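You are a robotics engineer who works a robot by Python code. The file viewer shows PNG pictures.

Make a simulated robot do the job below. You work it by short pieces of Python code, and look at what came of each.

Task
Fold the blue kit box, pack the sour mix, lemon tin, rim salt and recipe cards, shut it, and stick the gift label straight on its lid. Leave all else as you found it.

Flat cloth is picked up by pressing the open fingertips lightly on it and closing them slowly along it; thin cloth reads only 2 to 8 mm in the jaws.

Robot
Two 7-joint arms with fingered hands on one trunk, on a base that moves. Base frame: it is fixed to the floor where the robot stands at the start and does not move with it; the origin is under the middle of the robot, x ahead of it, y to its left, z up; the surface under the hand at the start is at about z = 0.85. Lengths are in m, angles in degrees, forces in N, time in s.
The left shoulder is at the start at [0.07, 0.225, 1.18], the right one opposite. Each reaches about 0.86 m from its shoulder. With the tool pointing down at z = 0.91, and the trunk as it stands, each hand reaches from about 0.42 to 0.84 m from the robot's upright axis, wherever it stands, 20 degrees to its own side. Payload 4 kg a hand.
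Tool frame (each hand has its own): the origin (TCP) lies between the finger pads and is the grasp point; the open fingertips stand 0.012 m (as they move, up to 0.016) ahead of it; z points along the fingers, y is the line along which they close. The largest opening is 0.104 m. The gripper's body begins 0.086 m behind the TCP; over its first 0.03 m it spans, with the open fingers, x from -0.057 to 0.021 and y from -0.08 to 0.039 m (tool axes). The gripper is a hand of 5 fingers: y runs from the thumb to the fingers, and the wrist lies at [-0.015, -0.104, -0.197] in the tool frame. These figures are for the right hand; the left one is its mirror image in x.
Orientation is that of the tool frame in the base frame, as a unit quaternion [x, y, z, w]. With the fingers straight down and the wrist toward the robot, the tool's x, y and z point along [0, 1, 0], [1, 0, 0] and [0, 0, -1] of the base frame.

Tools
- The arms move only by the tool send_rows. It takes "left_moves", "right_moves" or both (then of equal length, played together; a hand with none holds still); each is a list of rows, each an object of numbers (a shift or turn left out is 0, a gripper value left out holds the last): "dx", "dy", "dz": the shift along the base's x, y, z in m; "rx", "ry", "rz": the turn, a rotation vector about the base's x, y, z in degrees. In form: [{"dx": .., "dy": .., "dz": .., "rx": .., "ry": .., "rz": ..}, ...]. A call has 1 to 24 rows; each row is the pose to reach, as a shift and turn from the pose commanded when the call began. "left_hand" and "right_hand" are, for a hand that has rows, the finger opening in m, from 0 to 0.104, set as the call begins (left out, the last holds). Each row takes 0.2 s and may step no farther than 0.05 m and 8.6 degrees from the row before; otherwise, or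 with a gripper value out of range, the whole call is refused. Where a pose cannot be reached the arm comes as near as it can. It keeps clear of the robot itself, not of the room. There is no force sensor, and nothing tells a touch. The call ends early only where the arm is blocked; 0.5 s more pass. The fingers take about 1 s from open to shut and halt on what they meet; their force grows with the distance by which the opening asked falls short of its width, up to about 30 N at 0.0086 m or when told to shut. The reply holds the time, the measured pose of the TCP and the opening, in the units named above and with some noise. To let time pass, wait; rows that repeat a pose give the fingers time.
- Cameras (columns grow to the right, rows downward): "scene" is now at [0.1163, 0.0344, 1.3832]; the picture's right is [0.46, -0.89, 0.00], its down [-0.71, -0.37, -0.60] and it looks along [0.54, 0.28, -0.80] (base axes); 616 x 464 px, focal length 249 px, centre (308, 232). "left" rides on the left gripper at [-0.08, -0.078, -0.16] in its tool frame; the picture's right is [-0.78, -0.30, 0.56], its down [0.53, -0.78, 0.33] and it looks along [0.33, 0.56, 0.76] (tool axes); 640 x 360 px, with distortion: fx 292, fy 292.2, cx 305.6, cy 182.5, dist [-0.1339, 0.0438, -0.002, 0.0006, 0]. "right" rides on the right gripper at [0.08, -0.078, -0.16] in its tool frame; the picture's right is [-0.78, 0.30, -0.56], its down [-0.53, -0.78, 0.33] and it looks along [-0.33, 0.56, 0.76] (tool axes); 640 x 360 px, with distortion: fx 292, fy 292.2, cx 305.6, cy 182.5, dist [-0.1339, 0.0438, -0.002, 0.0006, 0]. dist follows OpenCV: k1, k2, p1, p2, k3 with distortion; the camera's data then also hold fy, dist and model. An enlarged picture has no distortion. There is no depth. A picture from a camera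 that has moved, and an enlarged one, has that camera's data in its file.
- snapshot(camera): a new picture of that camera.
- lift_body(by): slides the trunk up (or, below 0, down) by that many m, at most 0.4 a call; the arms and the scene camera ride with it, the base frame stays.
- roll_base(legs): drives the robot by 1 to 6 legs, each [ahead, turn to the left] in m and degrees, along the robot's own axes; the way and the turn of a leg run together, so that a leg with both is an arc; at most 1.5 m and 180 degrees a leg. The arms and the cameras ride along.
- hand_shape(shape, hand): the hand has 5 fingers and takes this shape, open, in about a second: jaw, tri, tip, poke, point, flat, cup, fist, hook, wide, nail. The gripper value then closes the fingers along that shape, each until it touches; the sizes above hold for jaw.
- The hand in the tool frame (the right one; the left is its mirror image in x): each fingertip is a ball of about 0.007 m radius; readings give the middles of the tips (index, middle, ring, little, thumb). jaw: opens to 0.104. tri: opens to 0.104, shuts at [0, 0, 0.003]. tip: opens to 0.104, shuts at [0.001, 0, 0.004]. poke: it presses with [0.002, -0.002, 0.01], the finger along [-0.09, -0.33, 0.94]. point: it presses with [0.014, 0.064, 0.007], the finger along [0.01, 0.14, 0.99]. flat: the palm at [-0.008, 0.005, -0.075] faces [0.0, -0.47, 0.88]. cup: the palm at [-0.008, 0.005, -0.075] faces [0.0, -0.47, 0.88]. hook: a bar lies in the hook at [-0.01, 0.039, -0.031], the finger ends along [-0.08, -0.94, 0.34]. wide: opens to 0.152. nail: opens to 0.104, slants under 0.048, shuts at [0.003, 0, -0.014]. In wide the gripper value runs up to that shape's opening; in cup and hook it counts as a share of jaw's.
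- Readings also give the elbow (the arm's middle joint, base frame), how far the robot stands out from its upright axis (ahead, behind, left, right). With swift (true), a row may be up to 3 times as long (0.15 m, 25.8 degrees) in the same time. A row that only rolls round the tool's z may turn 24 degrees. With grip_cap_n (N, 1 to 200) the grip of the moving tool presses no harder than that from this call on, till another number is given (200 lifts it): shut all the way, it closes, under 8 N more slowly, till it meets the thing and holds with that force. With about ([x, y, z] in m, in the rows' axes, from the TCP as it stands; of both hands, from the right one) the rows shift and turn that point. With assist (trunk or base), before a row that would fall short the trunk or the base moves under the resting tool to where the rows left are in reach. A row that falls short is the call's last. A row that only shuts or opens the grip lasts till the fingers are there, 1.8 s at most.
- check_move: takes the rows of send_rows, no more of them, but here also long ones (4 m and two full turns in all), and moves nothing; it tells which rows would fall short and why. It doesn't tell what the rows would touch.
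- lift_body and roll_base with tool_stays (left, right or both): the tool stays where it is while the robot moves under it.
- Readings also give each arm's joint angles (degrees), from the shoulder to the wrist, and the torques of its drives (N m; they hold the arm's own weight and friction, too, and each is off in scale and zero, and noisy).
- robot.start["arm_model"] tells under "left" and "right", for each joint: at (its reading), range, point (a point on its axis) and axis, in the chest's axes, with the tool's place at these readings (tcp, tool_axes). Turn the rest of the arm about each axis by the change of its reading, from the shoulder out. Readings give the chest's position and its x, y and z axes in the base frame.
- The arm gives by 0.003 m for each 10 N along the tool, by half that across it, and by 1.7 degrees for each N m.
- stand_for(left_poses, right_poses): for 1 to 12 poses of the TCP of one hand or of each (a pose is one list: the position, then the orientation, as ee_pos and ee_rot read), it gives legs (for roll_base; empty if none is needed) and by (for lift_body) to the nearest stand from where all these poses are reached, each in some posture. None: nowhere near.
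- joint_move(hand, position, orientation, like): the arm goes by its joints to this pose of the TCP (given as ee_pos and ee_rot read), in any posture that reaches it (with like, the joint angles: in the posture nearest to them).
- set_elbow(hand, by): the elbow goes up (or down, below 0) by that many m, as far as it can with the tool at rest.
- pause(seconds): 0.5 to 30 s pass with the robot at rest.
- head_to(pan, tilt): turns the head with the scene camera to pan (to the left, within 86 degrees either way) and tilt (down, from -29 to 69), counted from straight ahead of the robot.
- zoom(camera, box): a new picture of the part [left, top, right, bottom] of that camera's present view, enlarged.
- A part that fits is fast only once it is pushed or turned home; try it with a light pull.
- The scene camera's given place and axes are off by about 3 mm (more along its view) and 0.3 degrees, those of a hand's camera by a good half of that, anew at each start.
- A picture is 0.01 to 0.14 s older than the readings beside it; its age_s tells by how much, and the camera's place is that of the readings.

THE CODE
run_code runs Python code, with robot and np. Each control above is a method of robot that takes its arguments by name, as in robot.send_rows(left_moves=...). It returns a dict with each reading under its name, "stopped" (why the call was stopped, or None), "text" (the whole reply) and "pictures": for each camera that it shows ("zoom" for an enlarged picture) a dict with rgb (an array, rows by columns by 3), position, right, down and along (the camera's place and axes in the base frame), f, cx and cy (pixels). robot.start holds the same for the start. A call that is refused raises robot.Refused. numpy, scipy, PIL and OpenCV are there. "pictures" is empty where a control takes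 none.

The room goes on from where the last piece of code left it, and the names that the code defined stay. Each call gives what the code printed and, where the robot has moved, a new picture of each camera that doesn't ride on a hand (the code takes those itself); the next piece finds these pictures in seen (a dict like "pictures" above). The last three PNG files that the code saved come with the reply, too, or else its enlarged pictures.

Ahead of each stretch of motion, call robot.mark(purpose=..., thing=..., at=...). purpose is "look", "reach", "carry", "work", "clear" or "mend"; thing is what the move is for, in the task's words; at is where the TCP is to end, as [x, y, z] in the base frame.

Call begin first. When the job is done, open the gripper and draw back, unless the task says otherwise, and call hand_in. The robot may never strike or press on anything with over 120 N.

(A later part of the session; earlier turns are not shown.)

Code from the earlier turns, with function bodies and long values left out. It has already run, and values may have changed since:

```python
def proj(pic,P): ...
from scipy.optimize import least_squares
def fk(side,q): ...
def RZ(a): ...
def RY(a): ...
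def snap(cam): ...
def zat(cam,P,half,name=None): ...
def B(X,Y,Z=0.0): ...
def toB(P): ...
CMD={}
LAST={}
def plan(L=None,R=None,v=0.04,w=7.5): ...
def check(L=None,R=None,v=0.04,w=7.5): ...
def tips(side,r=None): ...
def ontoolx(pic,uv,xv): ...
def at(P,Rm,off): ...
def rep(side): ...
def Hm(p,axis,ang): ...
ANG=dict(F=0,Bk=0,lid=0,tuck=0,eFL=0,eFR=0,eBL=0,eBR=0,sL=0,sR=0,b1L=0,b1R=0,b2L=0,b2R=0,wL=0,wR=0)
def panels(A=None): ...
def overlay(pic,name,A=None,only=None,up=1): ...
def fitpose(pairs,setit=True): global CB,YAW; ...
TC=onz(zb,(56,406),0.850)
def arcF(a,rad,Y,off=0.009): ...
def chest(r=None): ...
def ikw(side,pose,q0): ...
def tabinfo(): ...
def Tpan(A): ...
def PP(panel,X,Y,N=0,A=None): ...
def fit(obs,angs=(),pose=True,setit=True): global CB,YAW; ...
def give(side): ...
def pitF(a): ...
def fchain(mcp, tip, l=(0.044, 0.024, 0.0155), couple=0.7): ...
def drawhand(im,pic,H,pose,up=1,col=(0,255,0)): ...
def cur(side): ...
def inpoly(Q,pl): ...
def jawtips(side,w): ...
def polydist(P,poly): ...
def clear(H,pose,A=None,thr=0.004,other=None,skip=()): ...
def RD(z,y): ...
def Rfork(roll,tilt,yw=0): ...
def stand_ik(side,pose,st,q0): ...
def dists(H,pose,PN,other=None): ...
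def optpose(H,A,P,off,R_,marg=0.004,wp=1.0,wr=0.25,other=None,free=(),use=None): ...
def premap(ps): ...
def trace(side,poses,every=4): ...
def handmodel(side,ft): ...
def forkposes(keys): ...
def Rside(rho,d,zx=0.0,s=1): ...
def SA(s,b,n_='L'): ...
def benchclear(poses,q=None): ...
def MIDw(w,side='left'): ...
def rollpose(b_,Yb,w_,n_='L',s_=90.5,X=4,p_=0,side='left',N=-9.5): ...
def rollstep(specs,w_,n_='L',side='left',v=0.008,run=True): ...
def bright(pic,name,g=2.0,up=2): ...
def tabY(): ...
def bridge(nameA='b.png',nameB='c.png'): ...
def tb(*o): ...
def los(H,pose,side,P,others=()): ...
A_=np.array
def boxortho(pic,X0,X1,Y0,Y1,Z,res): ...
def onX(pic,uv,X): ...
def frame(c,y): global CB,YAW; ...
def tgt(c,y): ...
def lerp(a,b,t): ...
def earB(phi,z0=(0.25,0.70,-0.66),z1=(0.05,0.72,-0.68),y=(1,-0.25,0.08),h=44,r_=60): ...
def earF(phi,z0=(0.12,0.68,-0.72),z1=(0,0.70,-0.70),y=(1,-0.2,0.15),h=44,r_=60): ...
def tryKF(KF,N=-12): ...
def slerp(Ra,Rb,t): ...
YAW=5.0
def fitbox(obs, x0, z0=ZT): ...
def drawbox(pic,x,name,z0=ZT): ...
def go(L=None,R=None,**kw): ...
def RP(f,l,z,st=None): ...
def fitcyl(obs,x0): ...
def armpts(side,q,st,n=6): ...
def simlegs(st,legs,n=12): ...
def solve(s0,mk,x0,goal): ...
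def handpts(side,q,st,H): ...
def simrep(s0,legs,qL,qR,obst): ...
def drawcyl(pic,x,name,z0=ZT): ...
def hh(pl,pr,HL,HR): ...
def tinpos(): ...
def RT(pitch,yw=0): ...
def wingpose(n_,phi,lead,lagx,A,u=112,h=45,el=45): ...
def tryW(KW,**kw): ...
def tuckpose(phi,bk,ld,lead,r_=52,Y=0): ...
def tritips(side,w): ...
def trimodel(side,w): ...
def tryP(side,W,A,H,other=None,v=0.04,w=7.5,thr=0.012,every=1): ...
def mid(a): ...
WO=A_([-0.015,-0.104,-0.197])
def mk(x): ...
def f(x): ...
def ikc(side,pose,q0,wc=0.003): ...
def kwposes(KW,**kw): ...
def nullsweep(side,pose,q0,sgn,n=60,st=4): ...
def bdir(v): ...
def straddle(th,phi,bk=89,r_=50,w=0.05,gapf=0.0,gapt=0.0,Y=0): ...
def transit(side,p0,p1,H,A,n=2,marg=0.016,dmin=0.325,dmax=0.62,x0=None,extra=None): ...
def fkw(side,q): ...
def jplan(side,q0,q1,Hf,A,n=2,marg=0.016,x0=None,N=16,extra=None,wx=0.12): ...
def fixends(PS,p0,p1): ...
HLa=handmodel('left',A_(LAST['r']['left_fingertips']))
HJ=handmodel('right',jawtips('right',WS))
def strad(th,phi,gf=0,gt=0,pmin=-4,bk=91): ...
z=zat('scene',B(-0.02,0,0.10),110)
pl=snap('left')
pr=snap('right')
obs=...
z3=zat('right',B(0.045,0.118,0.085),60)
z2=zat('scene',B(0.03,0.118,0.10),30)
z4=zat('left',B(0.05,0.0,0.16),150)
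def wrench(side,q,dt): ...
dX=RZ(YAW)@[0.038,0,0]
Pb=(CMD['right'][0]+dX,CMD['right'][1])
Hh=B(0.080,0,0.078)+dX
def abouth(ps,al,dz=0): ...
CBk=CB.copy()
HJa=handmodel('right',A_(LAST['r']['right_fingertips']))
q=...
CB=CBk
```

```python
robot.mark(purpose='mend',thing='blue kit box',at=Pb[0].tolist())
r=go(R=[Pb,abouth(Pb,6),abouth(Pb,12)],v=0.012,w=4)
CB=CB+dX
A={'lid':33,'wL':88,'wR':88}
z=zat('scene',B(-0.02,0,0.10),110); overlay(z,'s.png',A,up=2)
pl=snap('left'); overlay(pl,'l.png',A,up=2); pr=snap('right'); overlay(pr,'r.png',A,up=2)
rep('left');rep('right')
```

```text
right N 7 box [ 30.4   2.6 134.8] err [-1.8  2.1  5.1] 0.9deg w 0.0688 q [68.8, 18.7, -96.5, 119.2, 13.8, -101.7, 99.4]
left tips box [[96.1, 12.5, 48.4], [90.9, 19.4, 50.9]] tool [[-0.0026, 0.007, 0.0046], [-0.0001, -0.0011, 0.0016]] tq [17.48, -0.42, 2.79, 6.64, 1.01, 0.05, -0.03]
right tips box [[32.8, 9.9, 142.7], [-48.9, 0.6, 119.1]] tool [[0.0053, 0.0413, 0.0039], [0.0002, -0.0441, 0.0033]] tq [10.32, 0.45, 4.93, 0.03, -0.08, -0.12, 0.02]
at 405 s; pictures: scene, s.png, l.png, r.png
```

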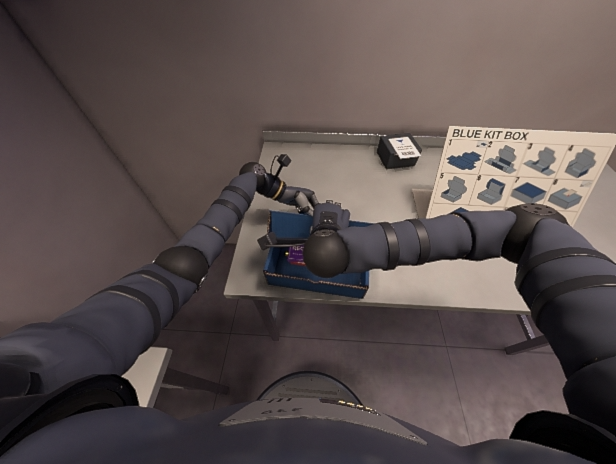

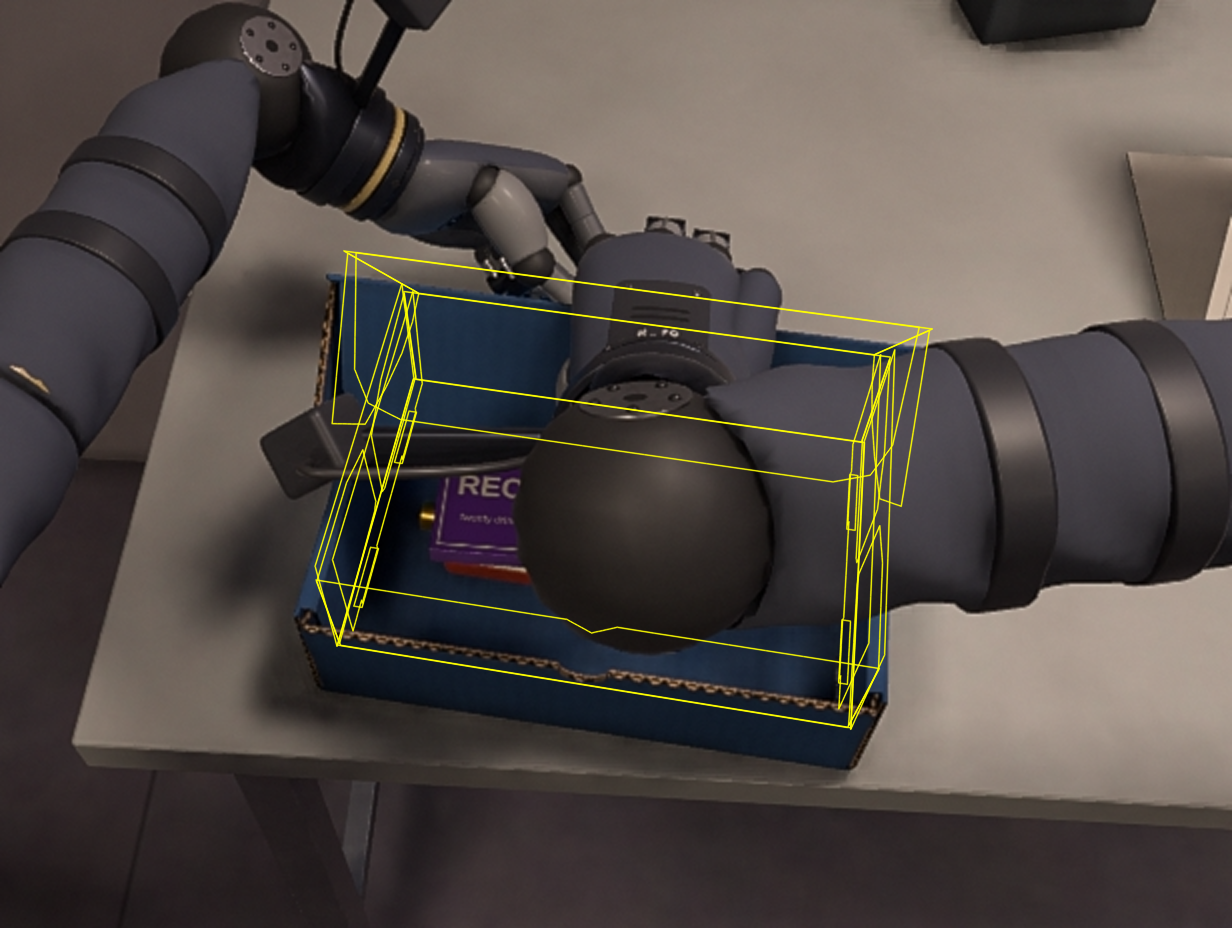

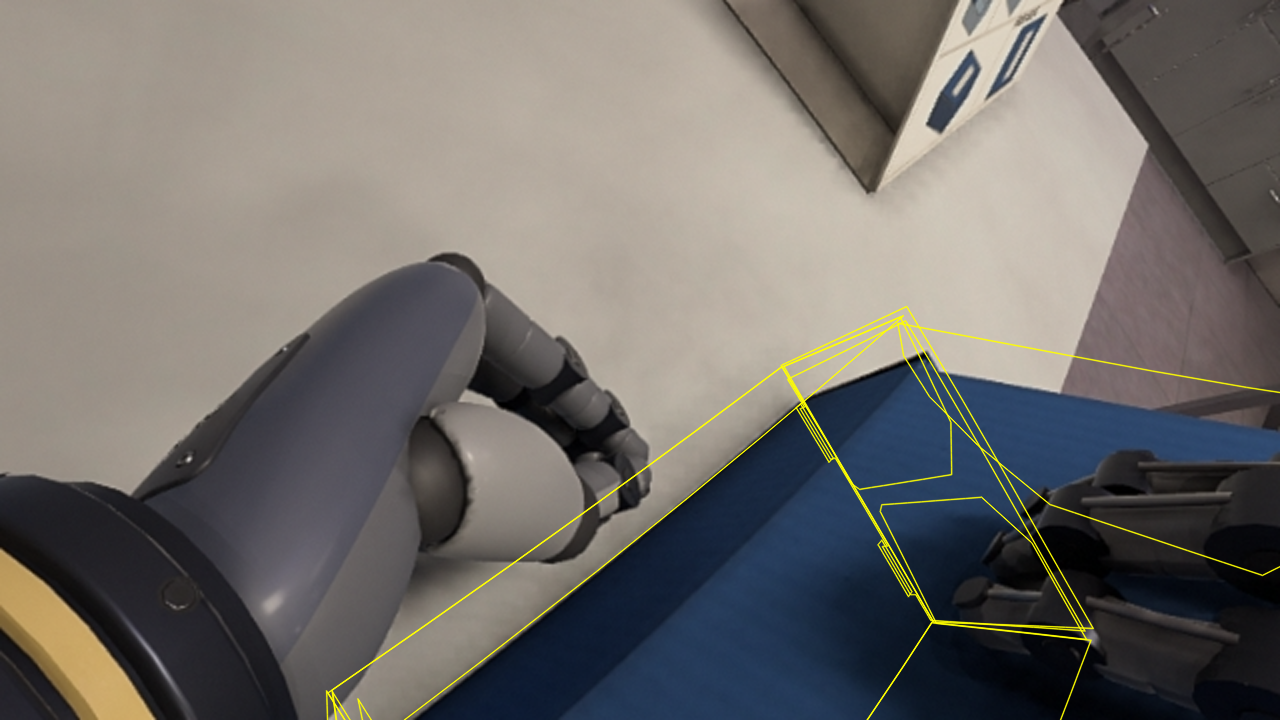

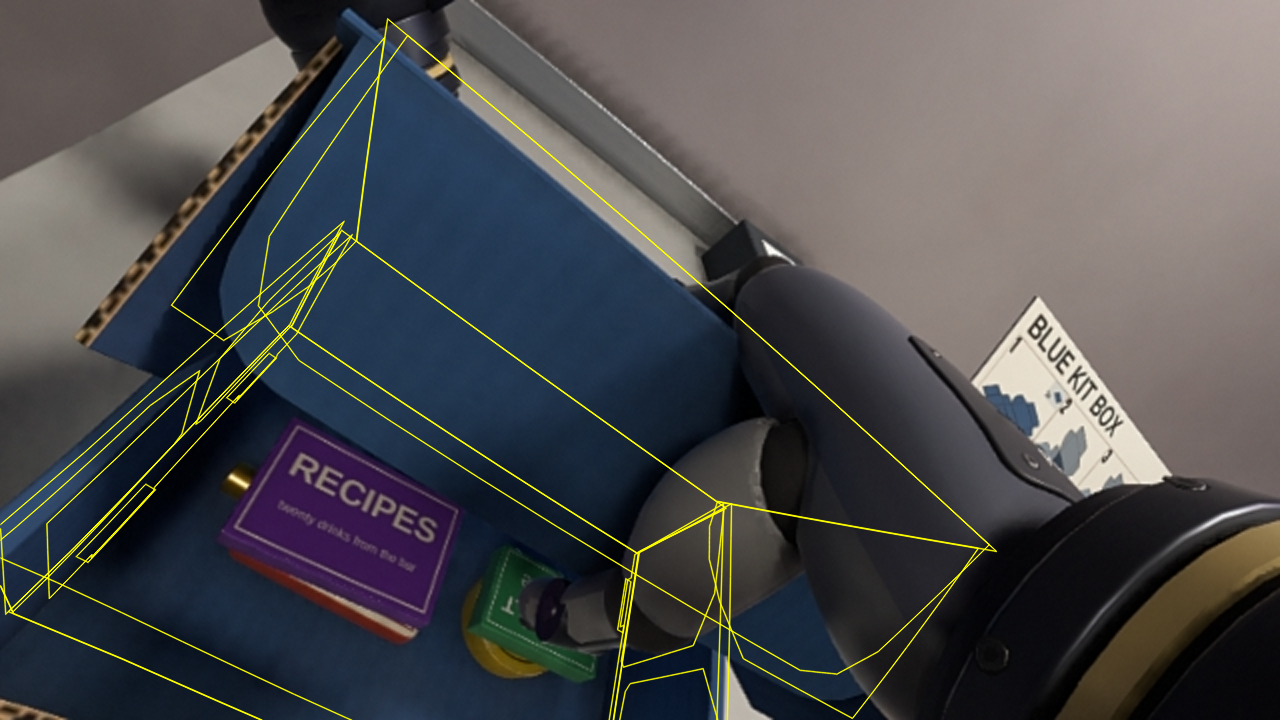

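```python
def fitp(obs,angs):
    def f(x):
        A={a:x[4+i] for i,a in enumerate(angs)}; T=Tpan(A); out=[]; piv=A_([-0.0822,0,0])
        for pic,uv,pn,P in obs:
            v=(T[pn]@[P[0],P[1],0,1])[:3]/1000; v=piv+RY(-x[3])@(v-piv)
            W=np.r_[x[0],x[1],CB[2]]+RZ(x[2])@v+[0,0,-0.001]
            out+=list((proj(pic,W)[0][0]-uv)/pic['f']*np.linalg.norm(W-pic['position'])*1000)
        return np.r_[out,(x-x0)*0.002]
    x0=np.array([CB[0],CB[1],YAW,0]+[ANG[a] for a in angs],float); s=least_squares(f,x0,x_scale=[.001,.001,1,1]+[1]*len(angs))
    print('pose',np.round(s.x[:3],4),'tilt(back up) %.1f'%s.x[3],{a:round(s.x[4+i],1) for i,a in enumerate(angs)},'res',np.round(s.fun[:2*len(obs)],1)); return s.x
obs=[(z,A_([321,688])/2,'base',(-82.2,124.5)),(z,A_([851,768])/2,'base',(-82.2,-124.5)),(z,A_([329,275])/2,'lid',(320,115)),(z,A_([584,679])/2,'F',(-149,0)),
(pr,A_([346,12])/2,'lid',(320,115)),(pr,A_([82,343])/2,'wL',(289.3,184)),(pl,A_([808,398])/2,'base',(82.2,-124.5)),(pl,A_([918,362])/2,'Bk',(160,-123)),(pr,A_([262,380])/2,'tuck',(392.6,90))]
x=fitp(obs,('Bk','lid','tuck','F','wL'))
CB=np.r_[x[:2],CB[2]]; YAW=x[2]; ANG.update(dict(zip(('Bk','lid','tuck','F','wL'),x[4:])))
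overlay(z,'s.png',up=2); overlay(pl,'l.png',up=2); overlay(pr,'r.png',up=2)
```

```text
pose [ 0.2549  0.2999 -0.9526] tilt(back up) 0.3 {'Bk': np.float64(91.2), 'lid': np.float64(30.5), 'tuck': np.float64(126.9), 'F': np.float64(86.0), 'wL': np.float64(86.5)} res [ 1.5  0.5 -1.8  0.9 -0.5  0.8 -0.6 -0.1 -0.3 -0.3  0.7 -1.  -4.8  1.6
  3.7 -1.6  1.5  1.6]
at 405 s; pictures: s.png, l.png, r.png
```

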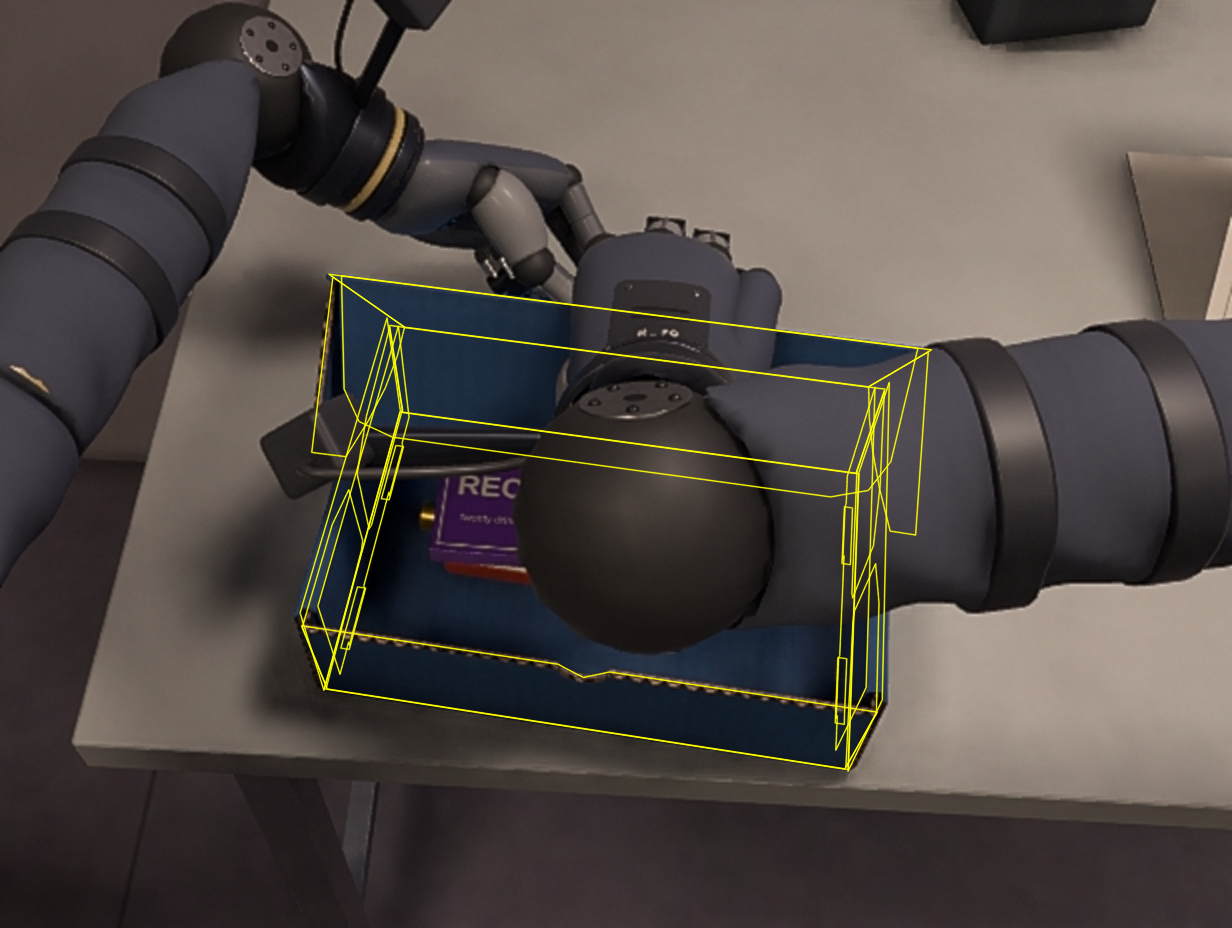

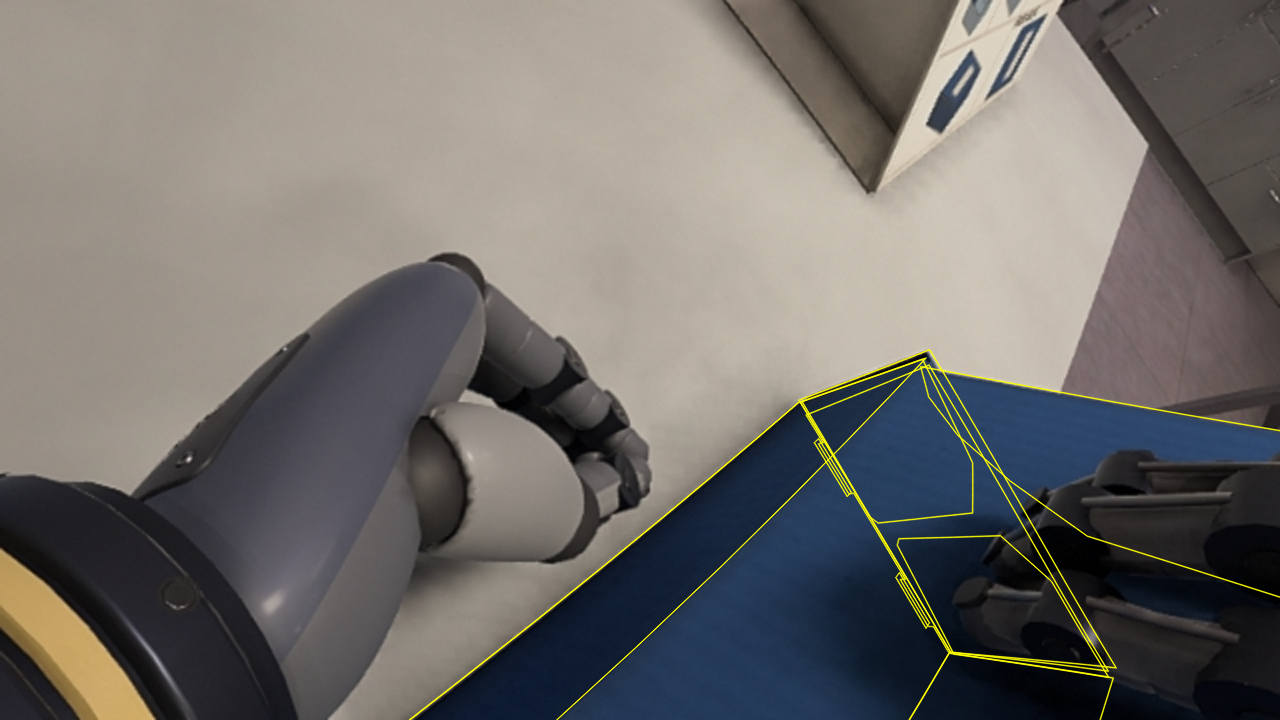

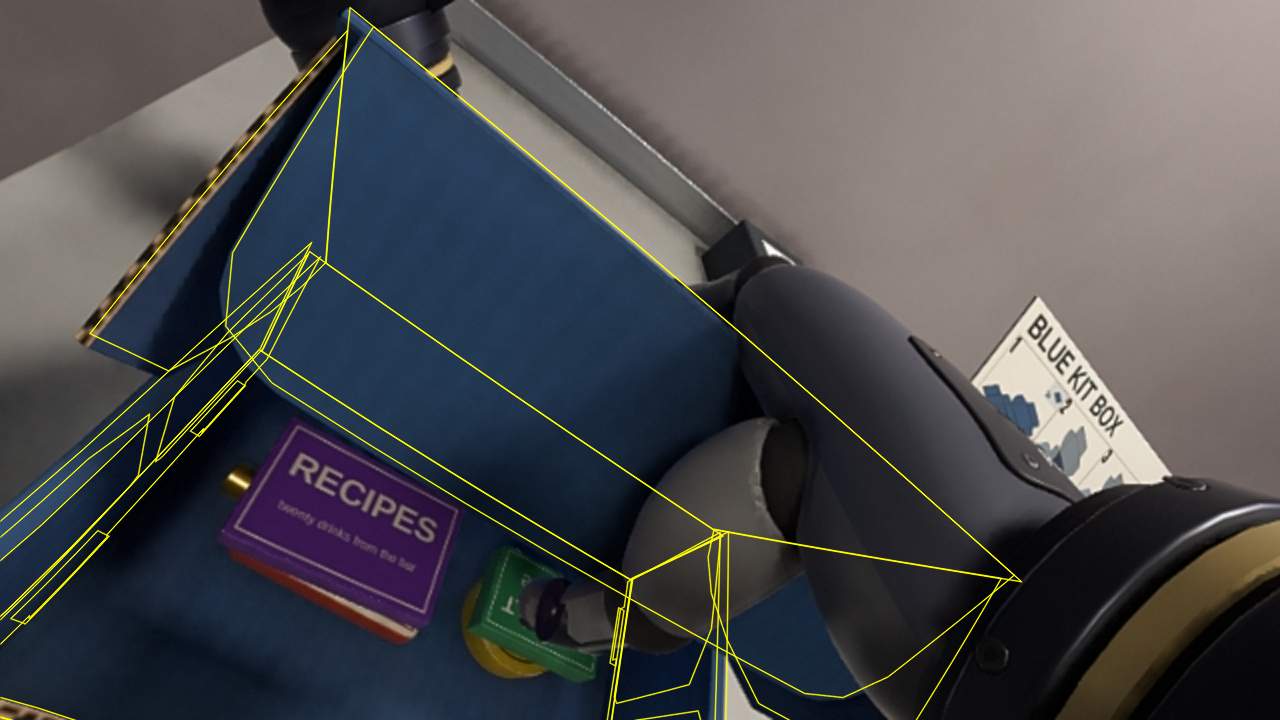

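```python
ANG.update(wL=87,wR=87)
Cr=PP('lid',320,0,0); pc=CMD['right']; off=pc[1].T@(Cr-A_(LAST['r']['right_ee_pos'])); print('crease in tool',np.round(off*1000,1))
def cradle(th,pitch,dx=0,dz=0,off_=None):
    A={'lid':180-ANG['Bk']-th}; P_=PP('lid',320,0,0,A)+RZ(YAW)@[dx,0,dz]
    Rm=RZ(YAW)@RY(-(pitch-17))@RZ(YAW).T@pc[1]
    return at(P_,Rm,off if off_ is None else off_),A
Wc=[]; q=LAST['r']['right_joint angles']; HJ8=handmodel('right',jawtips('right',0.08))
for th,pt,dx in ((51,22,0.004),(44,28,0.008),(37,34,0.012)):
    ps,A=cradle(th,pt,dx,-0.004); Wc.append(ps); q,e=ikw('right',ps,q)
    print(th,np.round(toB(ps[0])*1000),np.round(q),round(e,1),clear(HJ8,(ps[0]-RZ(YAW)@[dx,0,-0.004],ps[1]),A,0.02,skip=('tuck',)),'hh %.3f'%hh(CMD['left'],ps,HLa,HJ8))
rc=check(R=Wc,v=0.012); assert 'every row' in rc['text']
robot.mark(purpose='work',thing='lid of the blue kit box',at=Wc[-1][0].tolist())
r=go(R=Wc,v=0.012,rh=0.08)
A={'lid':52,'wL':89,'wR':89,'tuck':112}
z=zat('scene',B(-0.02,0,0.10),110); overlay(z,'s.png',A,up=2)
pl=snap('left'); overlay(pl,'l.png',A,up=2); pr=snap('right'); overlay(pr,'r.png',A,up=2)
rep('left');rep('right')
```

```text
crease in tool [ -1.4   6.5 -80.9]
51 [  9.   1. 121.] [  67.   17. -102.  119.    5. -103.  103.] 0.0 lid:palm=-12 lid:l1=-3 lid:i1=0 lid:r1=2 lid:m1=4 lid:m3=6 lid:i3=6 lid:r3=9 hh 0.077
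44 [  6.   1. 111.] [  66.   16. -107.  118.   -3. -106.  106.] 0.0 lid:palm=-12 lid:l1=-3 lid:i1=0 lid:r1=2 lid:m1=3 lid:i3=4 lid:m3=5 lid:r3=8 hh 0.077
37 [  5.   1. 100.] [  64.   14. -112.  116.  -11. -108.  109.] 0.0 lid:palm=-12 lid:l1=-3 lid:i1=0 lid:r1=2 lid:m1=3 lid:m3=3 lid:i3=3 lid:r3=6 hh 0.075
3 rows; every row is in reach
right fingertips at the last pose, as now bent (base frame): [[0.296, 0.308, 0.971], [0.296, 0.291, 0.972], [0.296, 0.274, 0.976], [0.29, 0.259, 0.988], [0.225, 0.3, 0.923]]
right N 3 box [ 5.2  0.8 99.5] err [ 0.2 -0.5 -0.1] 0.2deg w 0.082 q [64.0, 14.3, -111.6, 115.9, -11.1, -108.2, 108.4]
left tips box [[120.6, 8.4, 48.5], [115.5, 15.3, 51.0]] tool [[-0.0026, 0.007, 0.0046], [-0.0001, -0.0011, 0.0016]] tq [17.28, -1.01, 2.75, 6.63, 1.05, 0.15, -0.02]
right tips box [[46.0, 8.5, 122.2], [-33.1, -0.3, 69.7]] tool [[0.0059, 0.0468, 0.0042], [0.0007, -0.0484, 0.0031]] tq [12.34, -0.54, 5.36, 1.92, -0.8, -0.33, 0.04]
at 406 s; pictures: scene, s.png, l.png, r.png
```

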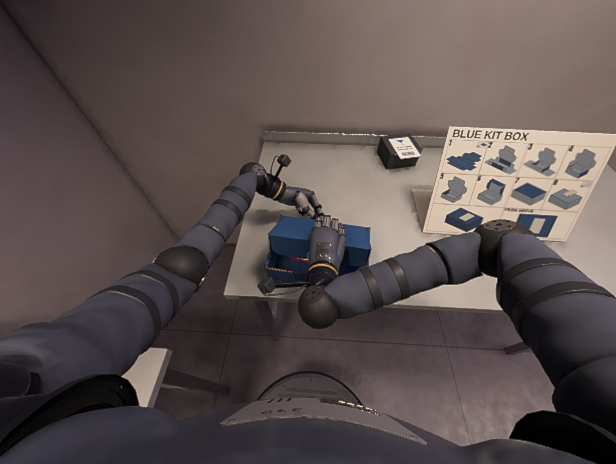

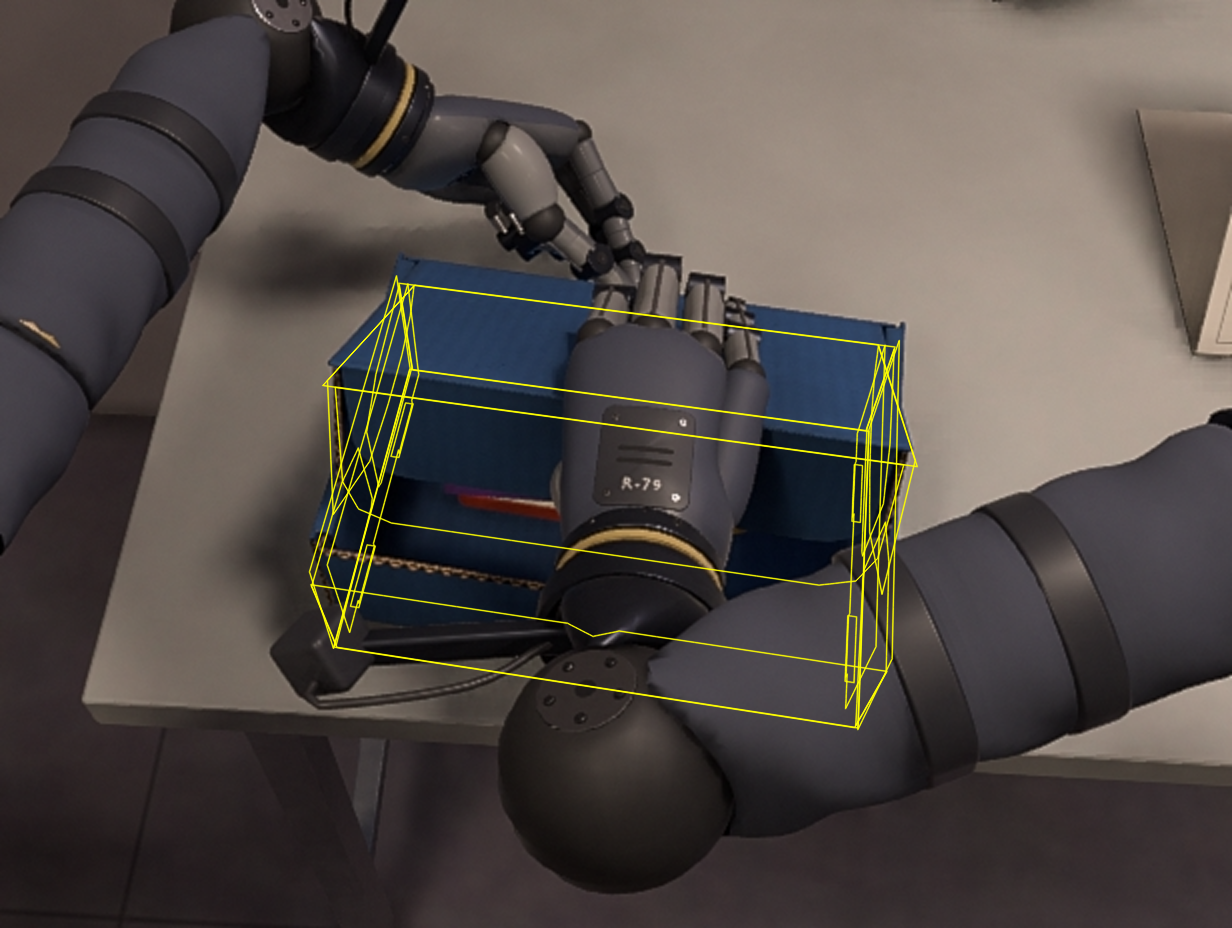

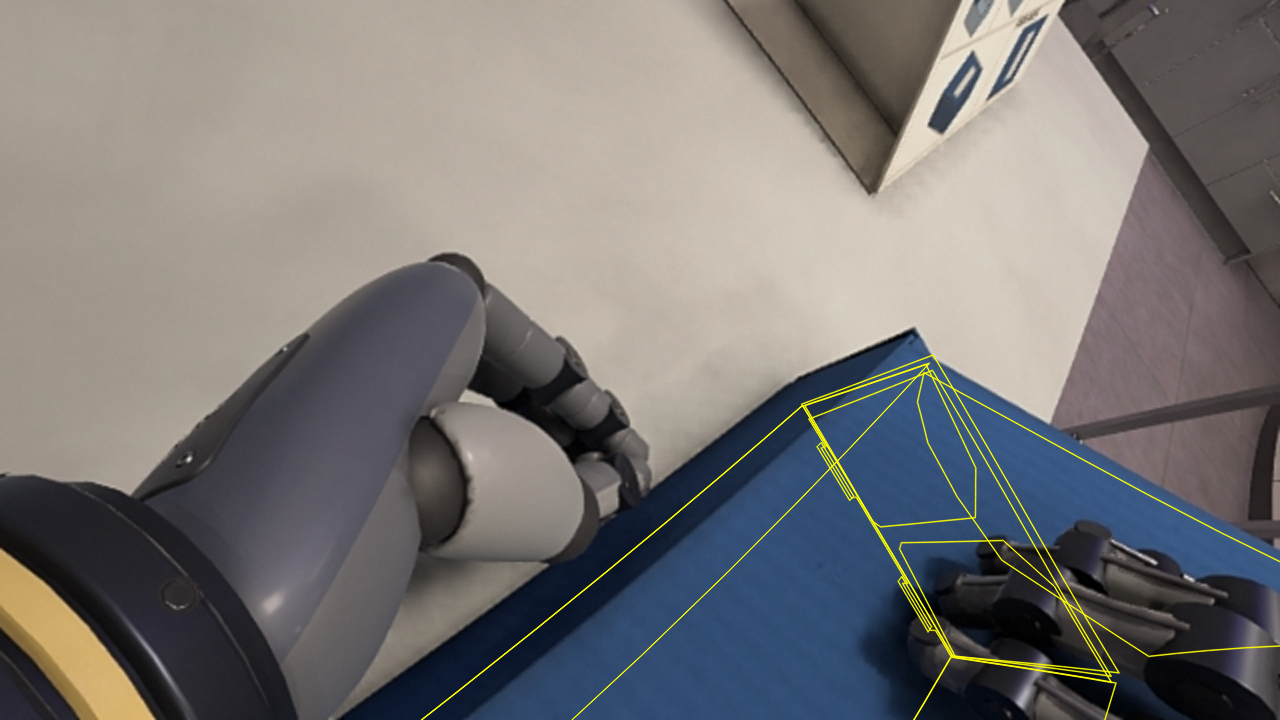

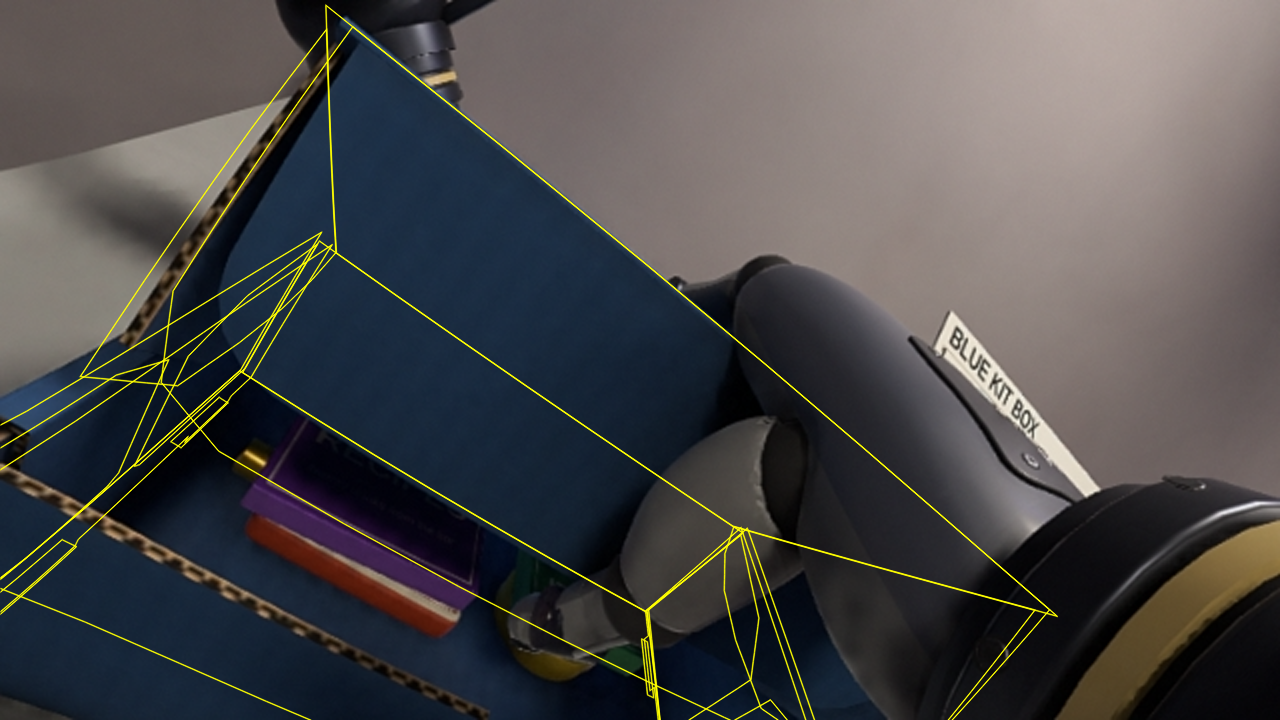

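```python
CB=CB+[0.013,0,0]; ANG.update(lid=53,tuck=122,wL=89,wR=89)
obs=[(z,A_([330,361])/2,'lid',(320,115)),(z,A_([909,449])/2,'lid',(320,-115)),(z,A_([404,262])/2,'Bk',(160,123)),(z,A_([897,325])/2,'Bk',(160,-123)),(z,A_([318,551])/2,'F',(-160,123)),
(pr,A_([346,17])/2,'lid',(320,115)),(pr,A_([126,344])/2,'wL',(289.3,184)),(pl,A_([790,383])/2,'base',(82.2,-124.5)),(pl,A_([908,338])/2,'Bk',(160,-123)),(pr,A_([262,385])/2,'tuck',(392.6,90)),(z,A_([400,478])/2,'tuck',(392.6,90)),(z,A_([822,541])/2,'tuck',(392.6,-90))]
x=fitp(obs,('Bk','lid','tuck','F','wL'))
CB=np.r_[x[:2],CB[2]]; YAW=x[2]; ANG.update(dict(zip(('Bk','lid','tuck','F','wL'),x[4:])))
overlay(z,'s.png',up=2); overlay(pr,'r.png',up=2)
print(wrench('right',LAST['r']['right_joint angles'],LAST['r']['right_joint torques']))
```

```text
pose [ 0.2695  0.3005 -1.5322] tilt(back up) 0.2 {'Bk': np.float64(91.6), 'lid': np.float64(52.2), 'tuck': np.float64(120.3), 'F': np.float64(86.8), 'wL': np.float64(88.9)} res [-0.6 -0.5  1.3 -2.1  0.5 -0.9 -1.1  0.8 -0.5 -0.1 -0.5  0.5 -0.3  0.5
 -0.8  0.5  2.4  0.1  0.9  2.4  0.7 -0.3 -2.4 -0.4]
[ 3.2 -1.6 22. ]
at 406 s; pictures: s.png, r.png
```

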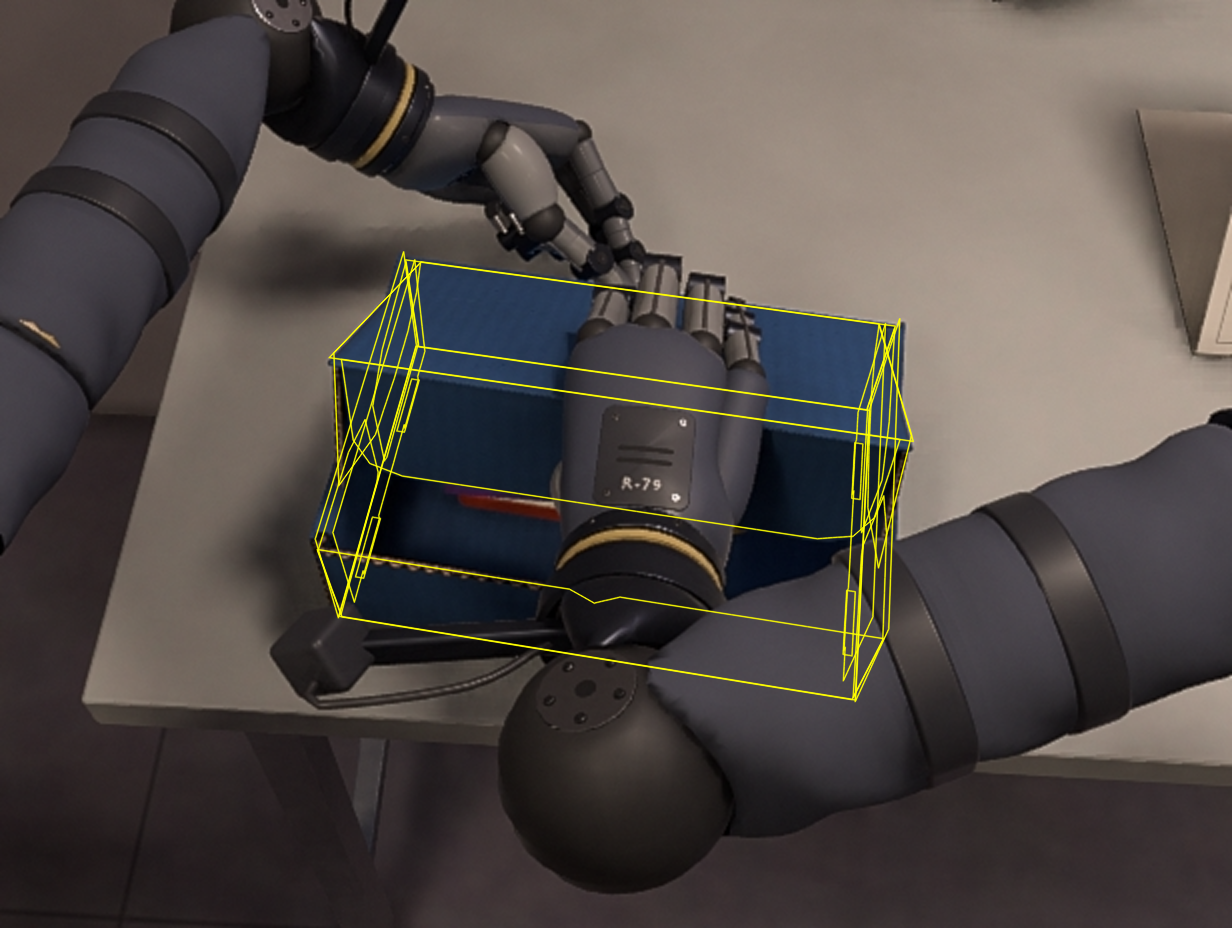

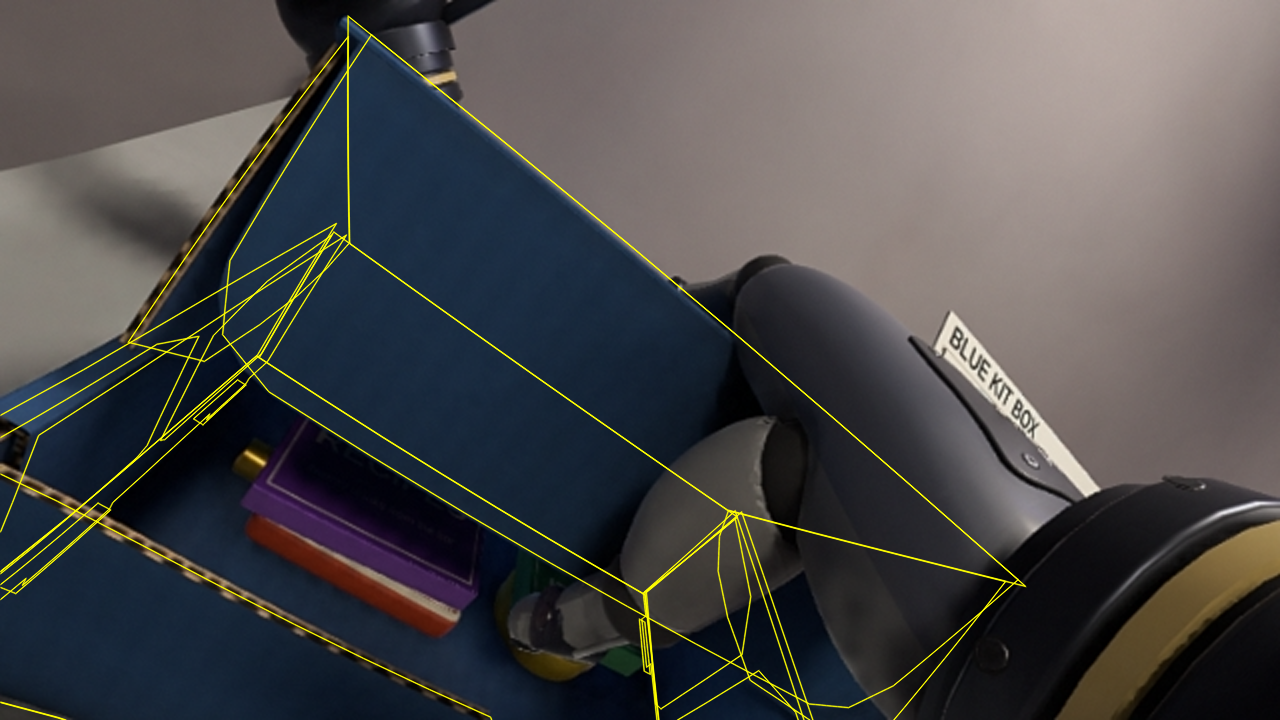

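```python
ANG.update(wL=89,wR=89)
HO=handmodel('right',jawtips('right',0.104)); pc=CMD['right']
def sh(dx,dz,dp=0,base=None):
    b=base or pc; return (b[0]+RZ(YAW)@[dx/1000,0,dz/1000],RZ(YAW)@RY(-dp)@RZ(YAW).T@b[1])
print('now',clear(handmodel('right',A_(LAST['r']['right_fingertips'])),pc,ANG,0.015))
Wo=[sh(0,0),sh(-6,7),sh(-18,18),sh(-33,33),sh(-48,58),sh(-55,85)]
q=LAST['r']['right_joint angles']
for ps in Wo:
    q,e=ikw('right',ps,q)
    print(np.round(toB(ps[0])*1000),np.round(q),round(e,1),'|',clear(HO,ps,{'tuck':100},0.012),'| sprung',clear(HO,ps,{'tuck':100,'lid':40},0.008))
rc=check(R=Wo[1:],v=0.012)
```

```text
now lid:palm=-13 tuck:palm=-13 lid:l1=-5 lid:i1=-3 tuck:l1=-3 lid:r1=-1 lid:i3=-1 lid:m3=0
[-10.   0. 100.] [  64.   14. -112.  116.  -11. -108.  108.] 0.0 | lid:palm=-13 tuck:t1=-13 tuck:palm=-13 tuck:t2=-9 lid:l1=-5 lid:i1=-3 tuck:l1=-3 lid:r1=-1 | sprung tuck:palm=-17 lid:i2=-10 lid:r2=-10 lid:m1=-10 lid:l2=-10 lid:l3=-9 lid:i3=-9 tuck:l1=-8
[-16.   0. 107.] [  64.   14. -111.  117.  -11. -110.  108.] 0.0 | tuck:t2=-9 lid:palm=-7 tuck:palm=-7 tuck:t1=-5 lid:l1=-3 tuck:l1=-3 lid:i1=-1 lid:r1=1 | sprung tuck:r1=-11 lid:i2=-10 lid:r2=-10 lid:m1=-10 lid:l2=-10 lid:l3=-9 lid:i3=-9 tuck:m1=-9
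[-28.   0. 118.] [  57.   16. -105.  120.  -18. -111.   99.] 0.0 | tuck:t2=-1 tuck:t3=1 lid:i1=2 tuck:i1=2 lid:l1=4 tuck:l1=4 F:t3=5 lid:r1=5 | sprung tuck:r1=-10 lid:r2=-9 lid:m1=-9 lid:m2=-8 lid:i2=-8 lid:r3=-8 lid:l2=-8 lid:l3=-8
[-43.   0. 133.] [  47.   16.  -96.  123.  -27. -111.   87.] 0.0 | tuck:t3=6 lid:i1=8 tuck:i1=8 lid:i2=10 lid:r1=12 tuck:r1=12 | sprung lid:m2=-10 lid:m1=-10 tuck:m1=-10 tuck:i1=-10 tuck:l2=-10 lid:r2=-9 lid:r3=-9 lid:l3=-8
[-58.   0. 158.] [  39.   15.  -87.  127.  -35. -111.   75.] 0.0 |  | sprung lid:i2=-8 tuck:i2=-8 lid:i3=-7 lid:r2=-5 tuck:r2=-5 lid:r3=-4 tuck:r3=-4 tuck:i3=-3
[-65.   0. 185.] [  33.   12.  -81.  131.  -39. -111.   65.] 0.0 |  | sprung 
9 rows; every row is in reach
right fingertips at the last pose, as now bent (base frame): [[0.246, 0.31, 1.059], [0.247, 0.293, 1.06], [0.245, 0.276, 1.063], [0.237, 0.261, 1.076], [0.167, 0.301, 1.006]]
at 406 s; pictures: scene
```

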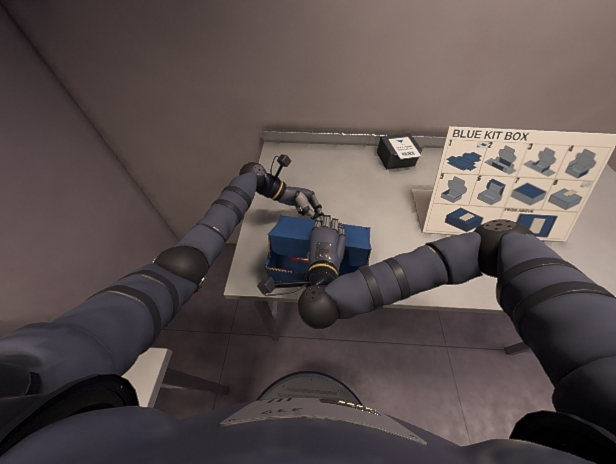

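```python
robot.mark(purpose='clear',thing='lid of the blue kit box',at=Wo[3][0].tolist())
r=go(R=[sh(-6,7),sh(-18,20)],v=0.006,rh=0.104)
A={'tuck':104}
z=zat('scene',B(-0.02,0,0.10),110); overlay(z,'s.png',A,up=2)
pr=snap('right'); overlay(pr,'r.png',A,up=2)
rep('right')
```

```text
right N 5 box [-26.2   1.1 119.3] err [ 1.5  0.8 -0.3] 0.1deg w 0.1005 q [64.1, 13.7, -110.5, 120.2, -11.1, -112.7, 106.7]
right tips box [[23.5, 9.6, 149.9], [-74.5, -1.8, 83.7]] tool [[0.0057, 0.0586, 0.0027], [-0.0001, -0.06, 0.0022]] tq [11.52, -1.79, 5.94, 2.39, -1.0, -0.43, -0.09]
at 407 s; pictures: scene, s.png, r.png
```

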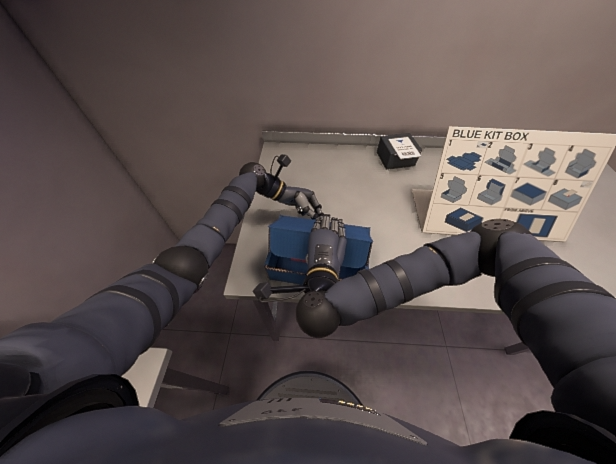

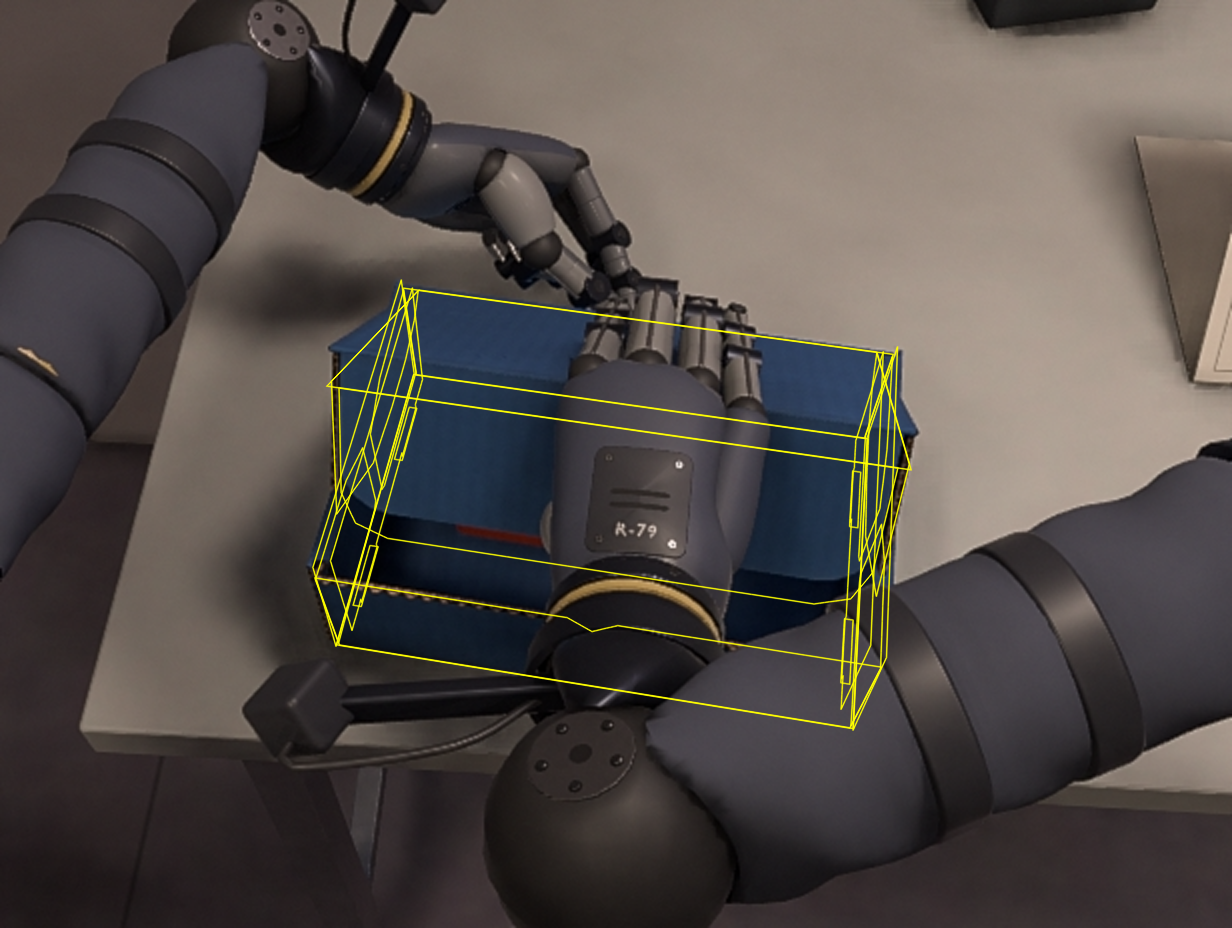

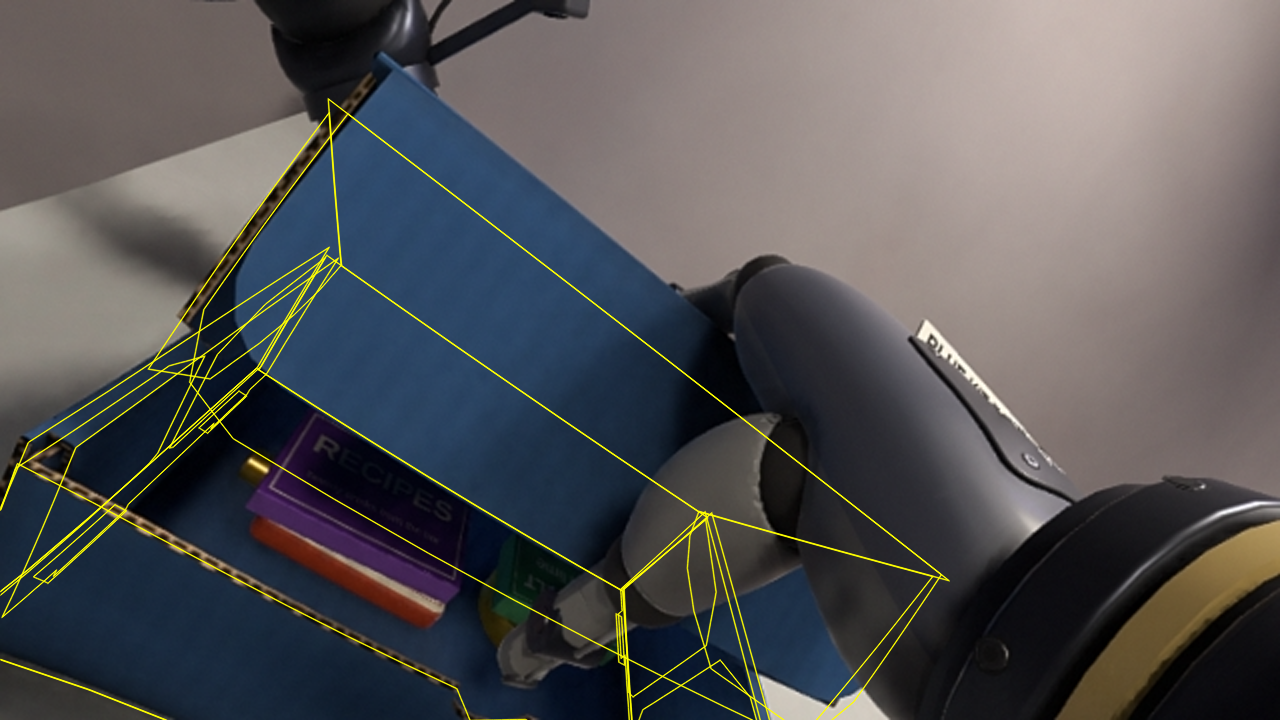

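```python
Wo=[sh(-27,42),sh(-35,70),sh(-46,92)]
rc=check(R=Wo,v=0.015); assert 'every row' in rc['text']
r=go(R=Wo,v=0.015)
A={'tuck':100,'lid':40}
z=zat('scene',B(-0.02,0,0.10),110); overlay(z,'s.png',A,up=2)
pr=snap('right'); overlay(pr,'r.png',A,up=2); pl=snap('left'); overlay(pl,'l.png',A,up=2)
rep('right')
```

```text
6 rows; every row is in reach
right fingertips at the last pose, as now bent (base frame): [[0.264, 0.31, 1.073], [0.266, 0.293, 1.073], [0.264, 0.276, 1.078], [0.252, 0.261, 1.093], [0.166, 0.301, 1.008]]
right N 6 box [-55.3   1.1 189.8] err [ 0.4  0.8 -1.8] 0.2deg w 0.1022 q [42.3, 12.8, -84.8, 130.3, -31.0, -115.1, 71.8]
right tips box [[-5.5, 9.5, 220.3], [-103.6, -1.7, 154.3]] tool [[0.0057, 0.0586, 0.0027], [-0.0001, -0.06, 0.0022]] tq [9.95, -2.9, 5.02, 4.59, -1.1, 0.23, -0.02]
at 409 s; pictures: scene, s.png, r.png, l.png
```

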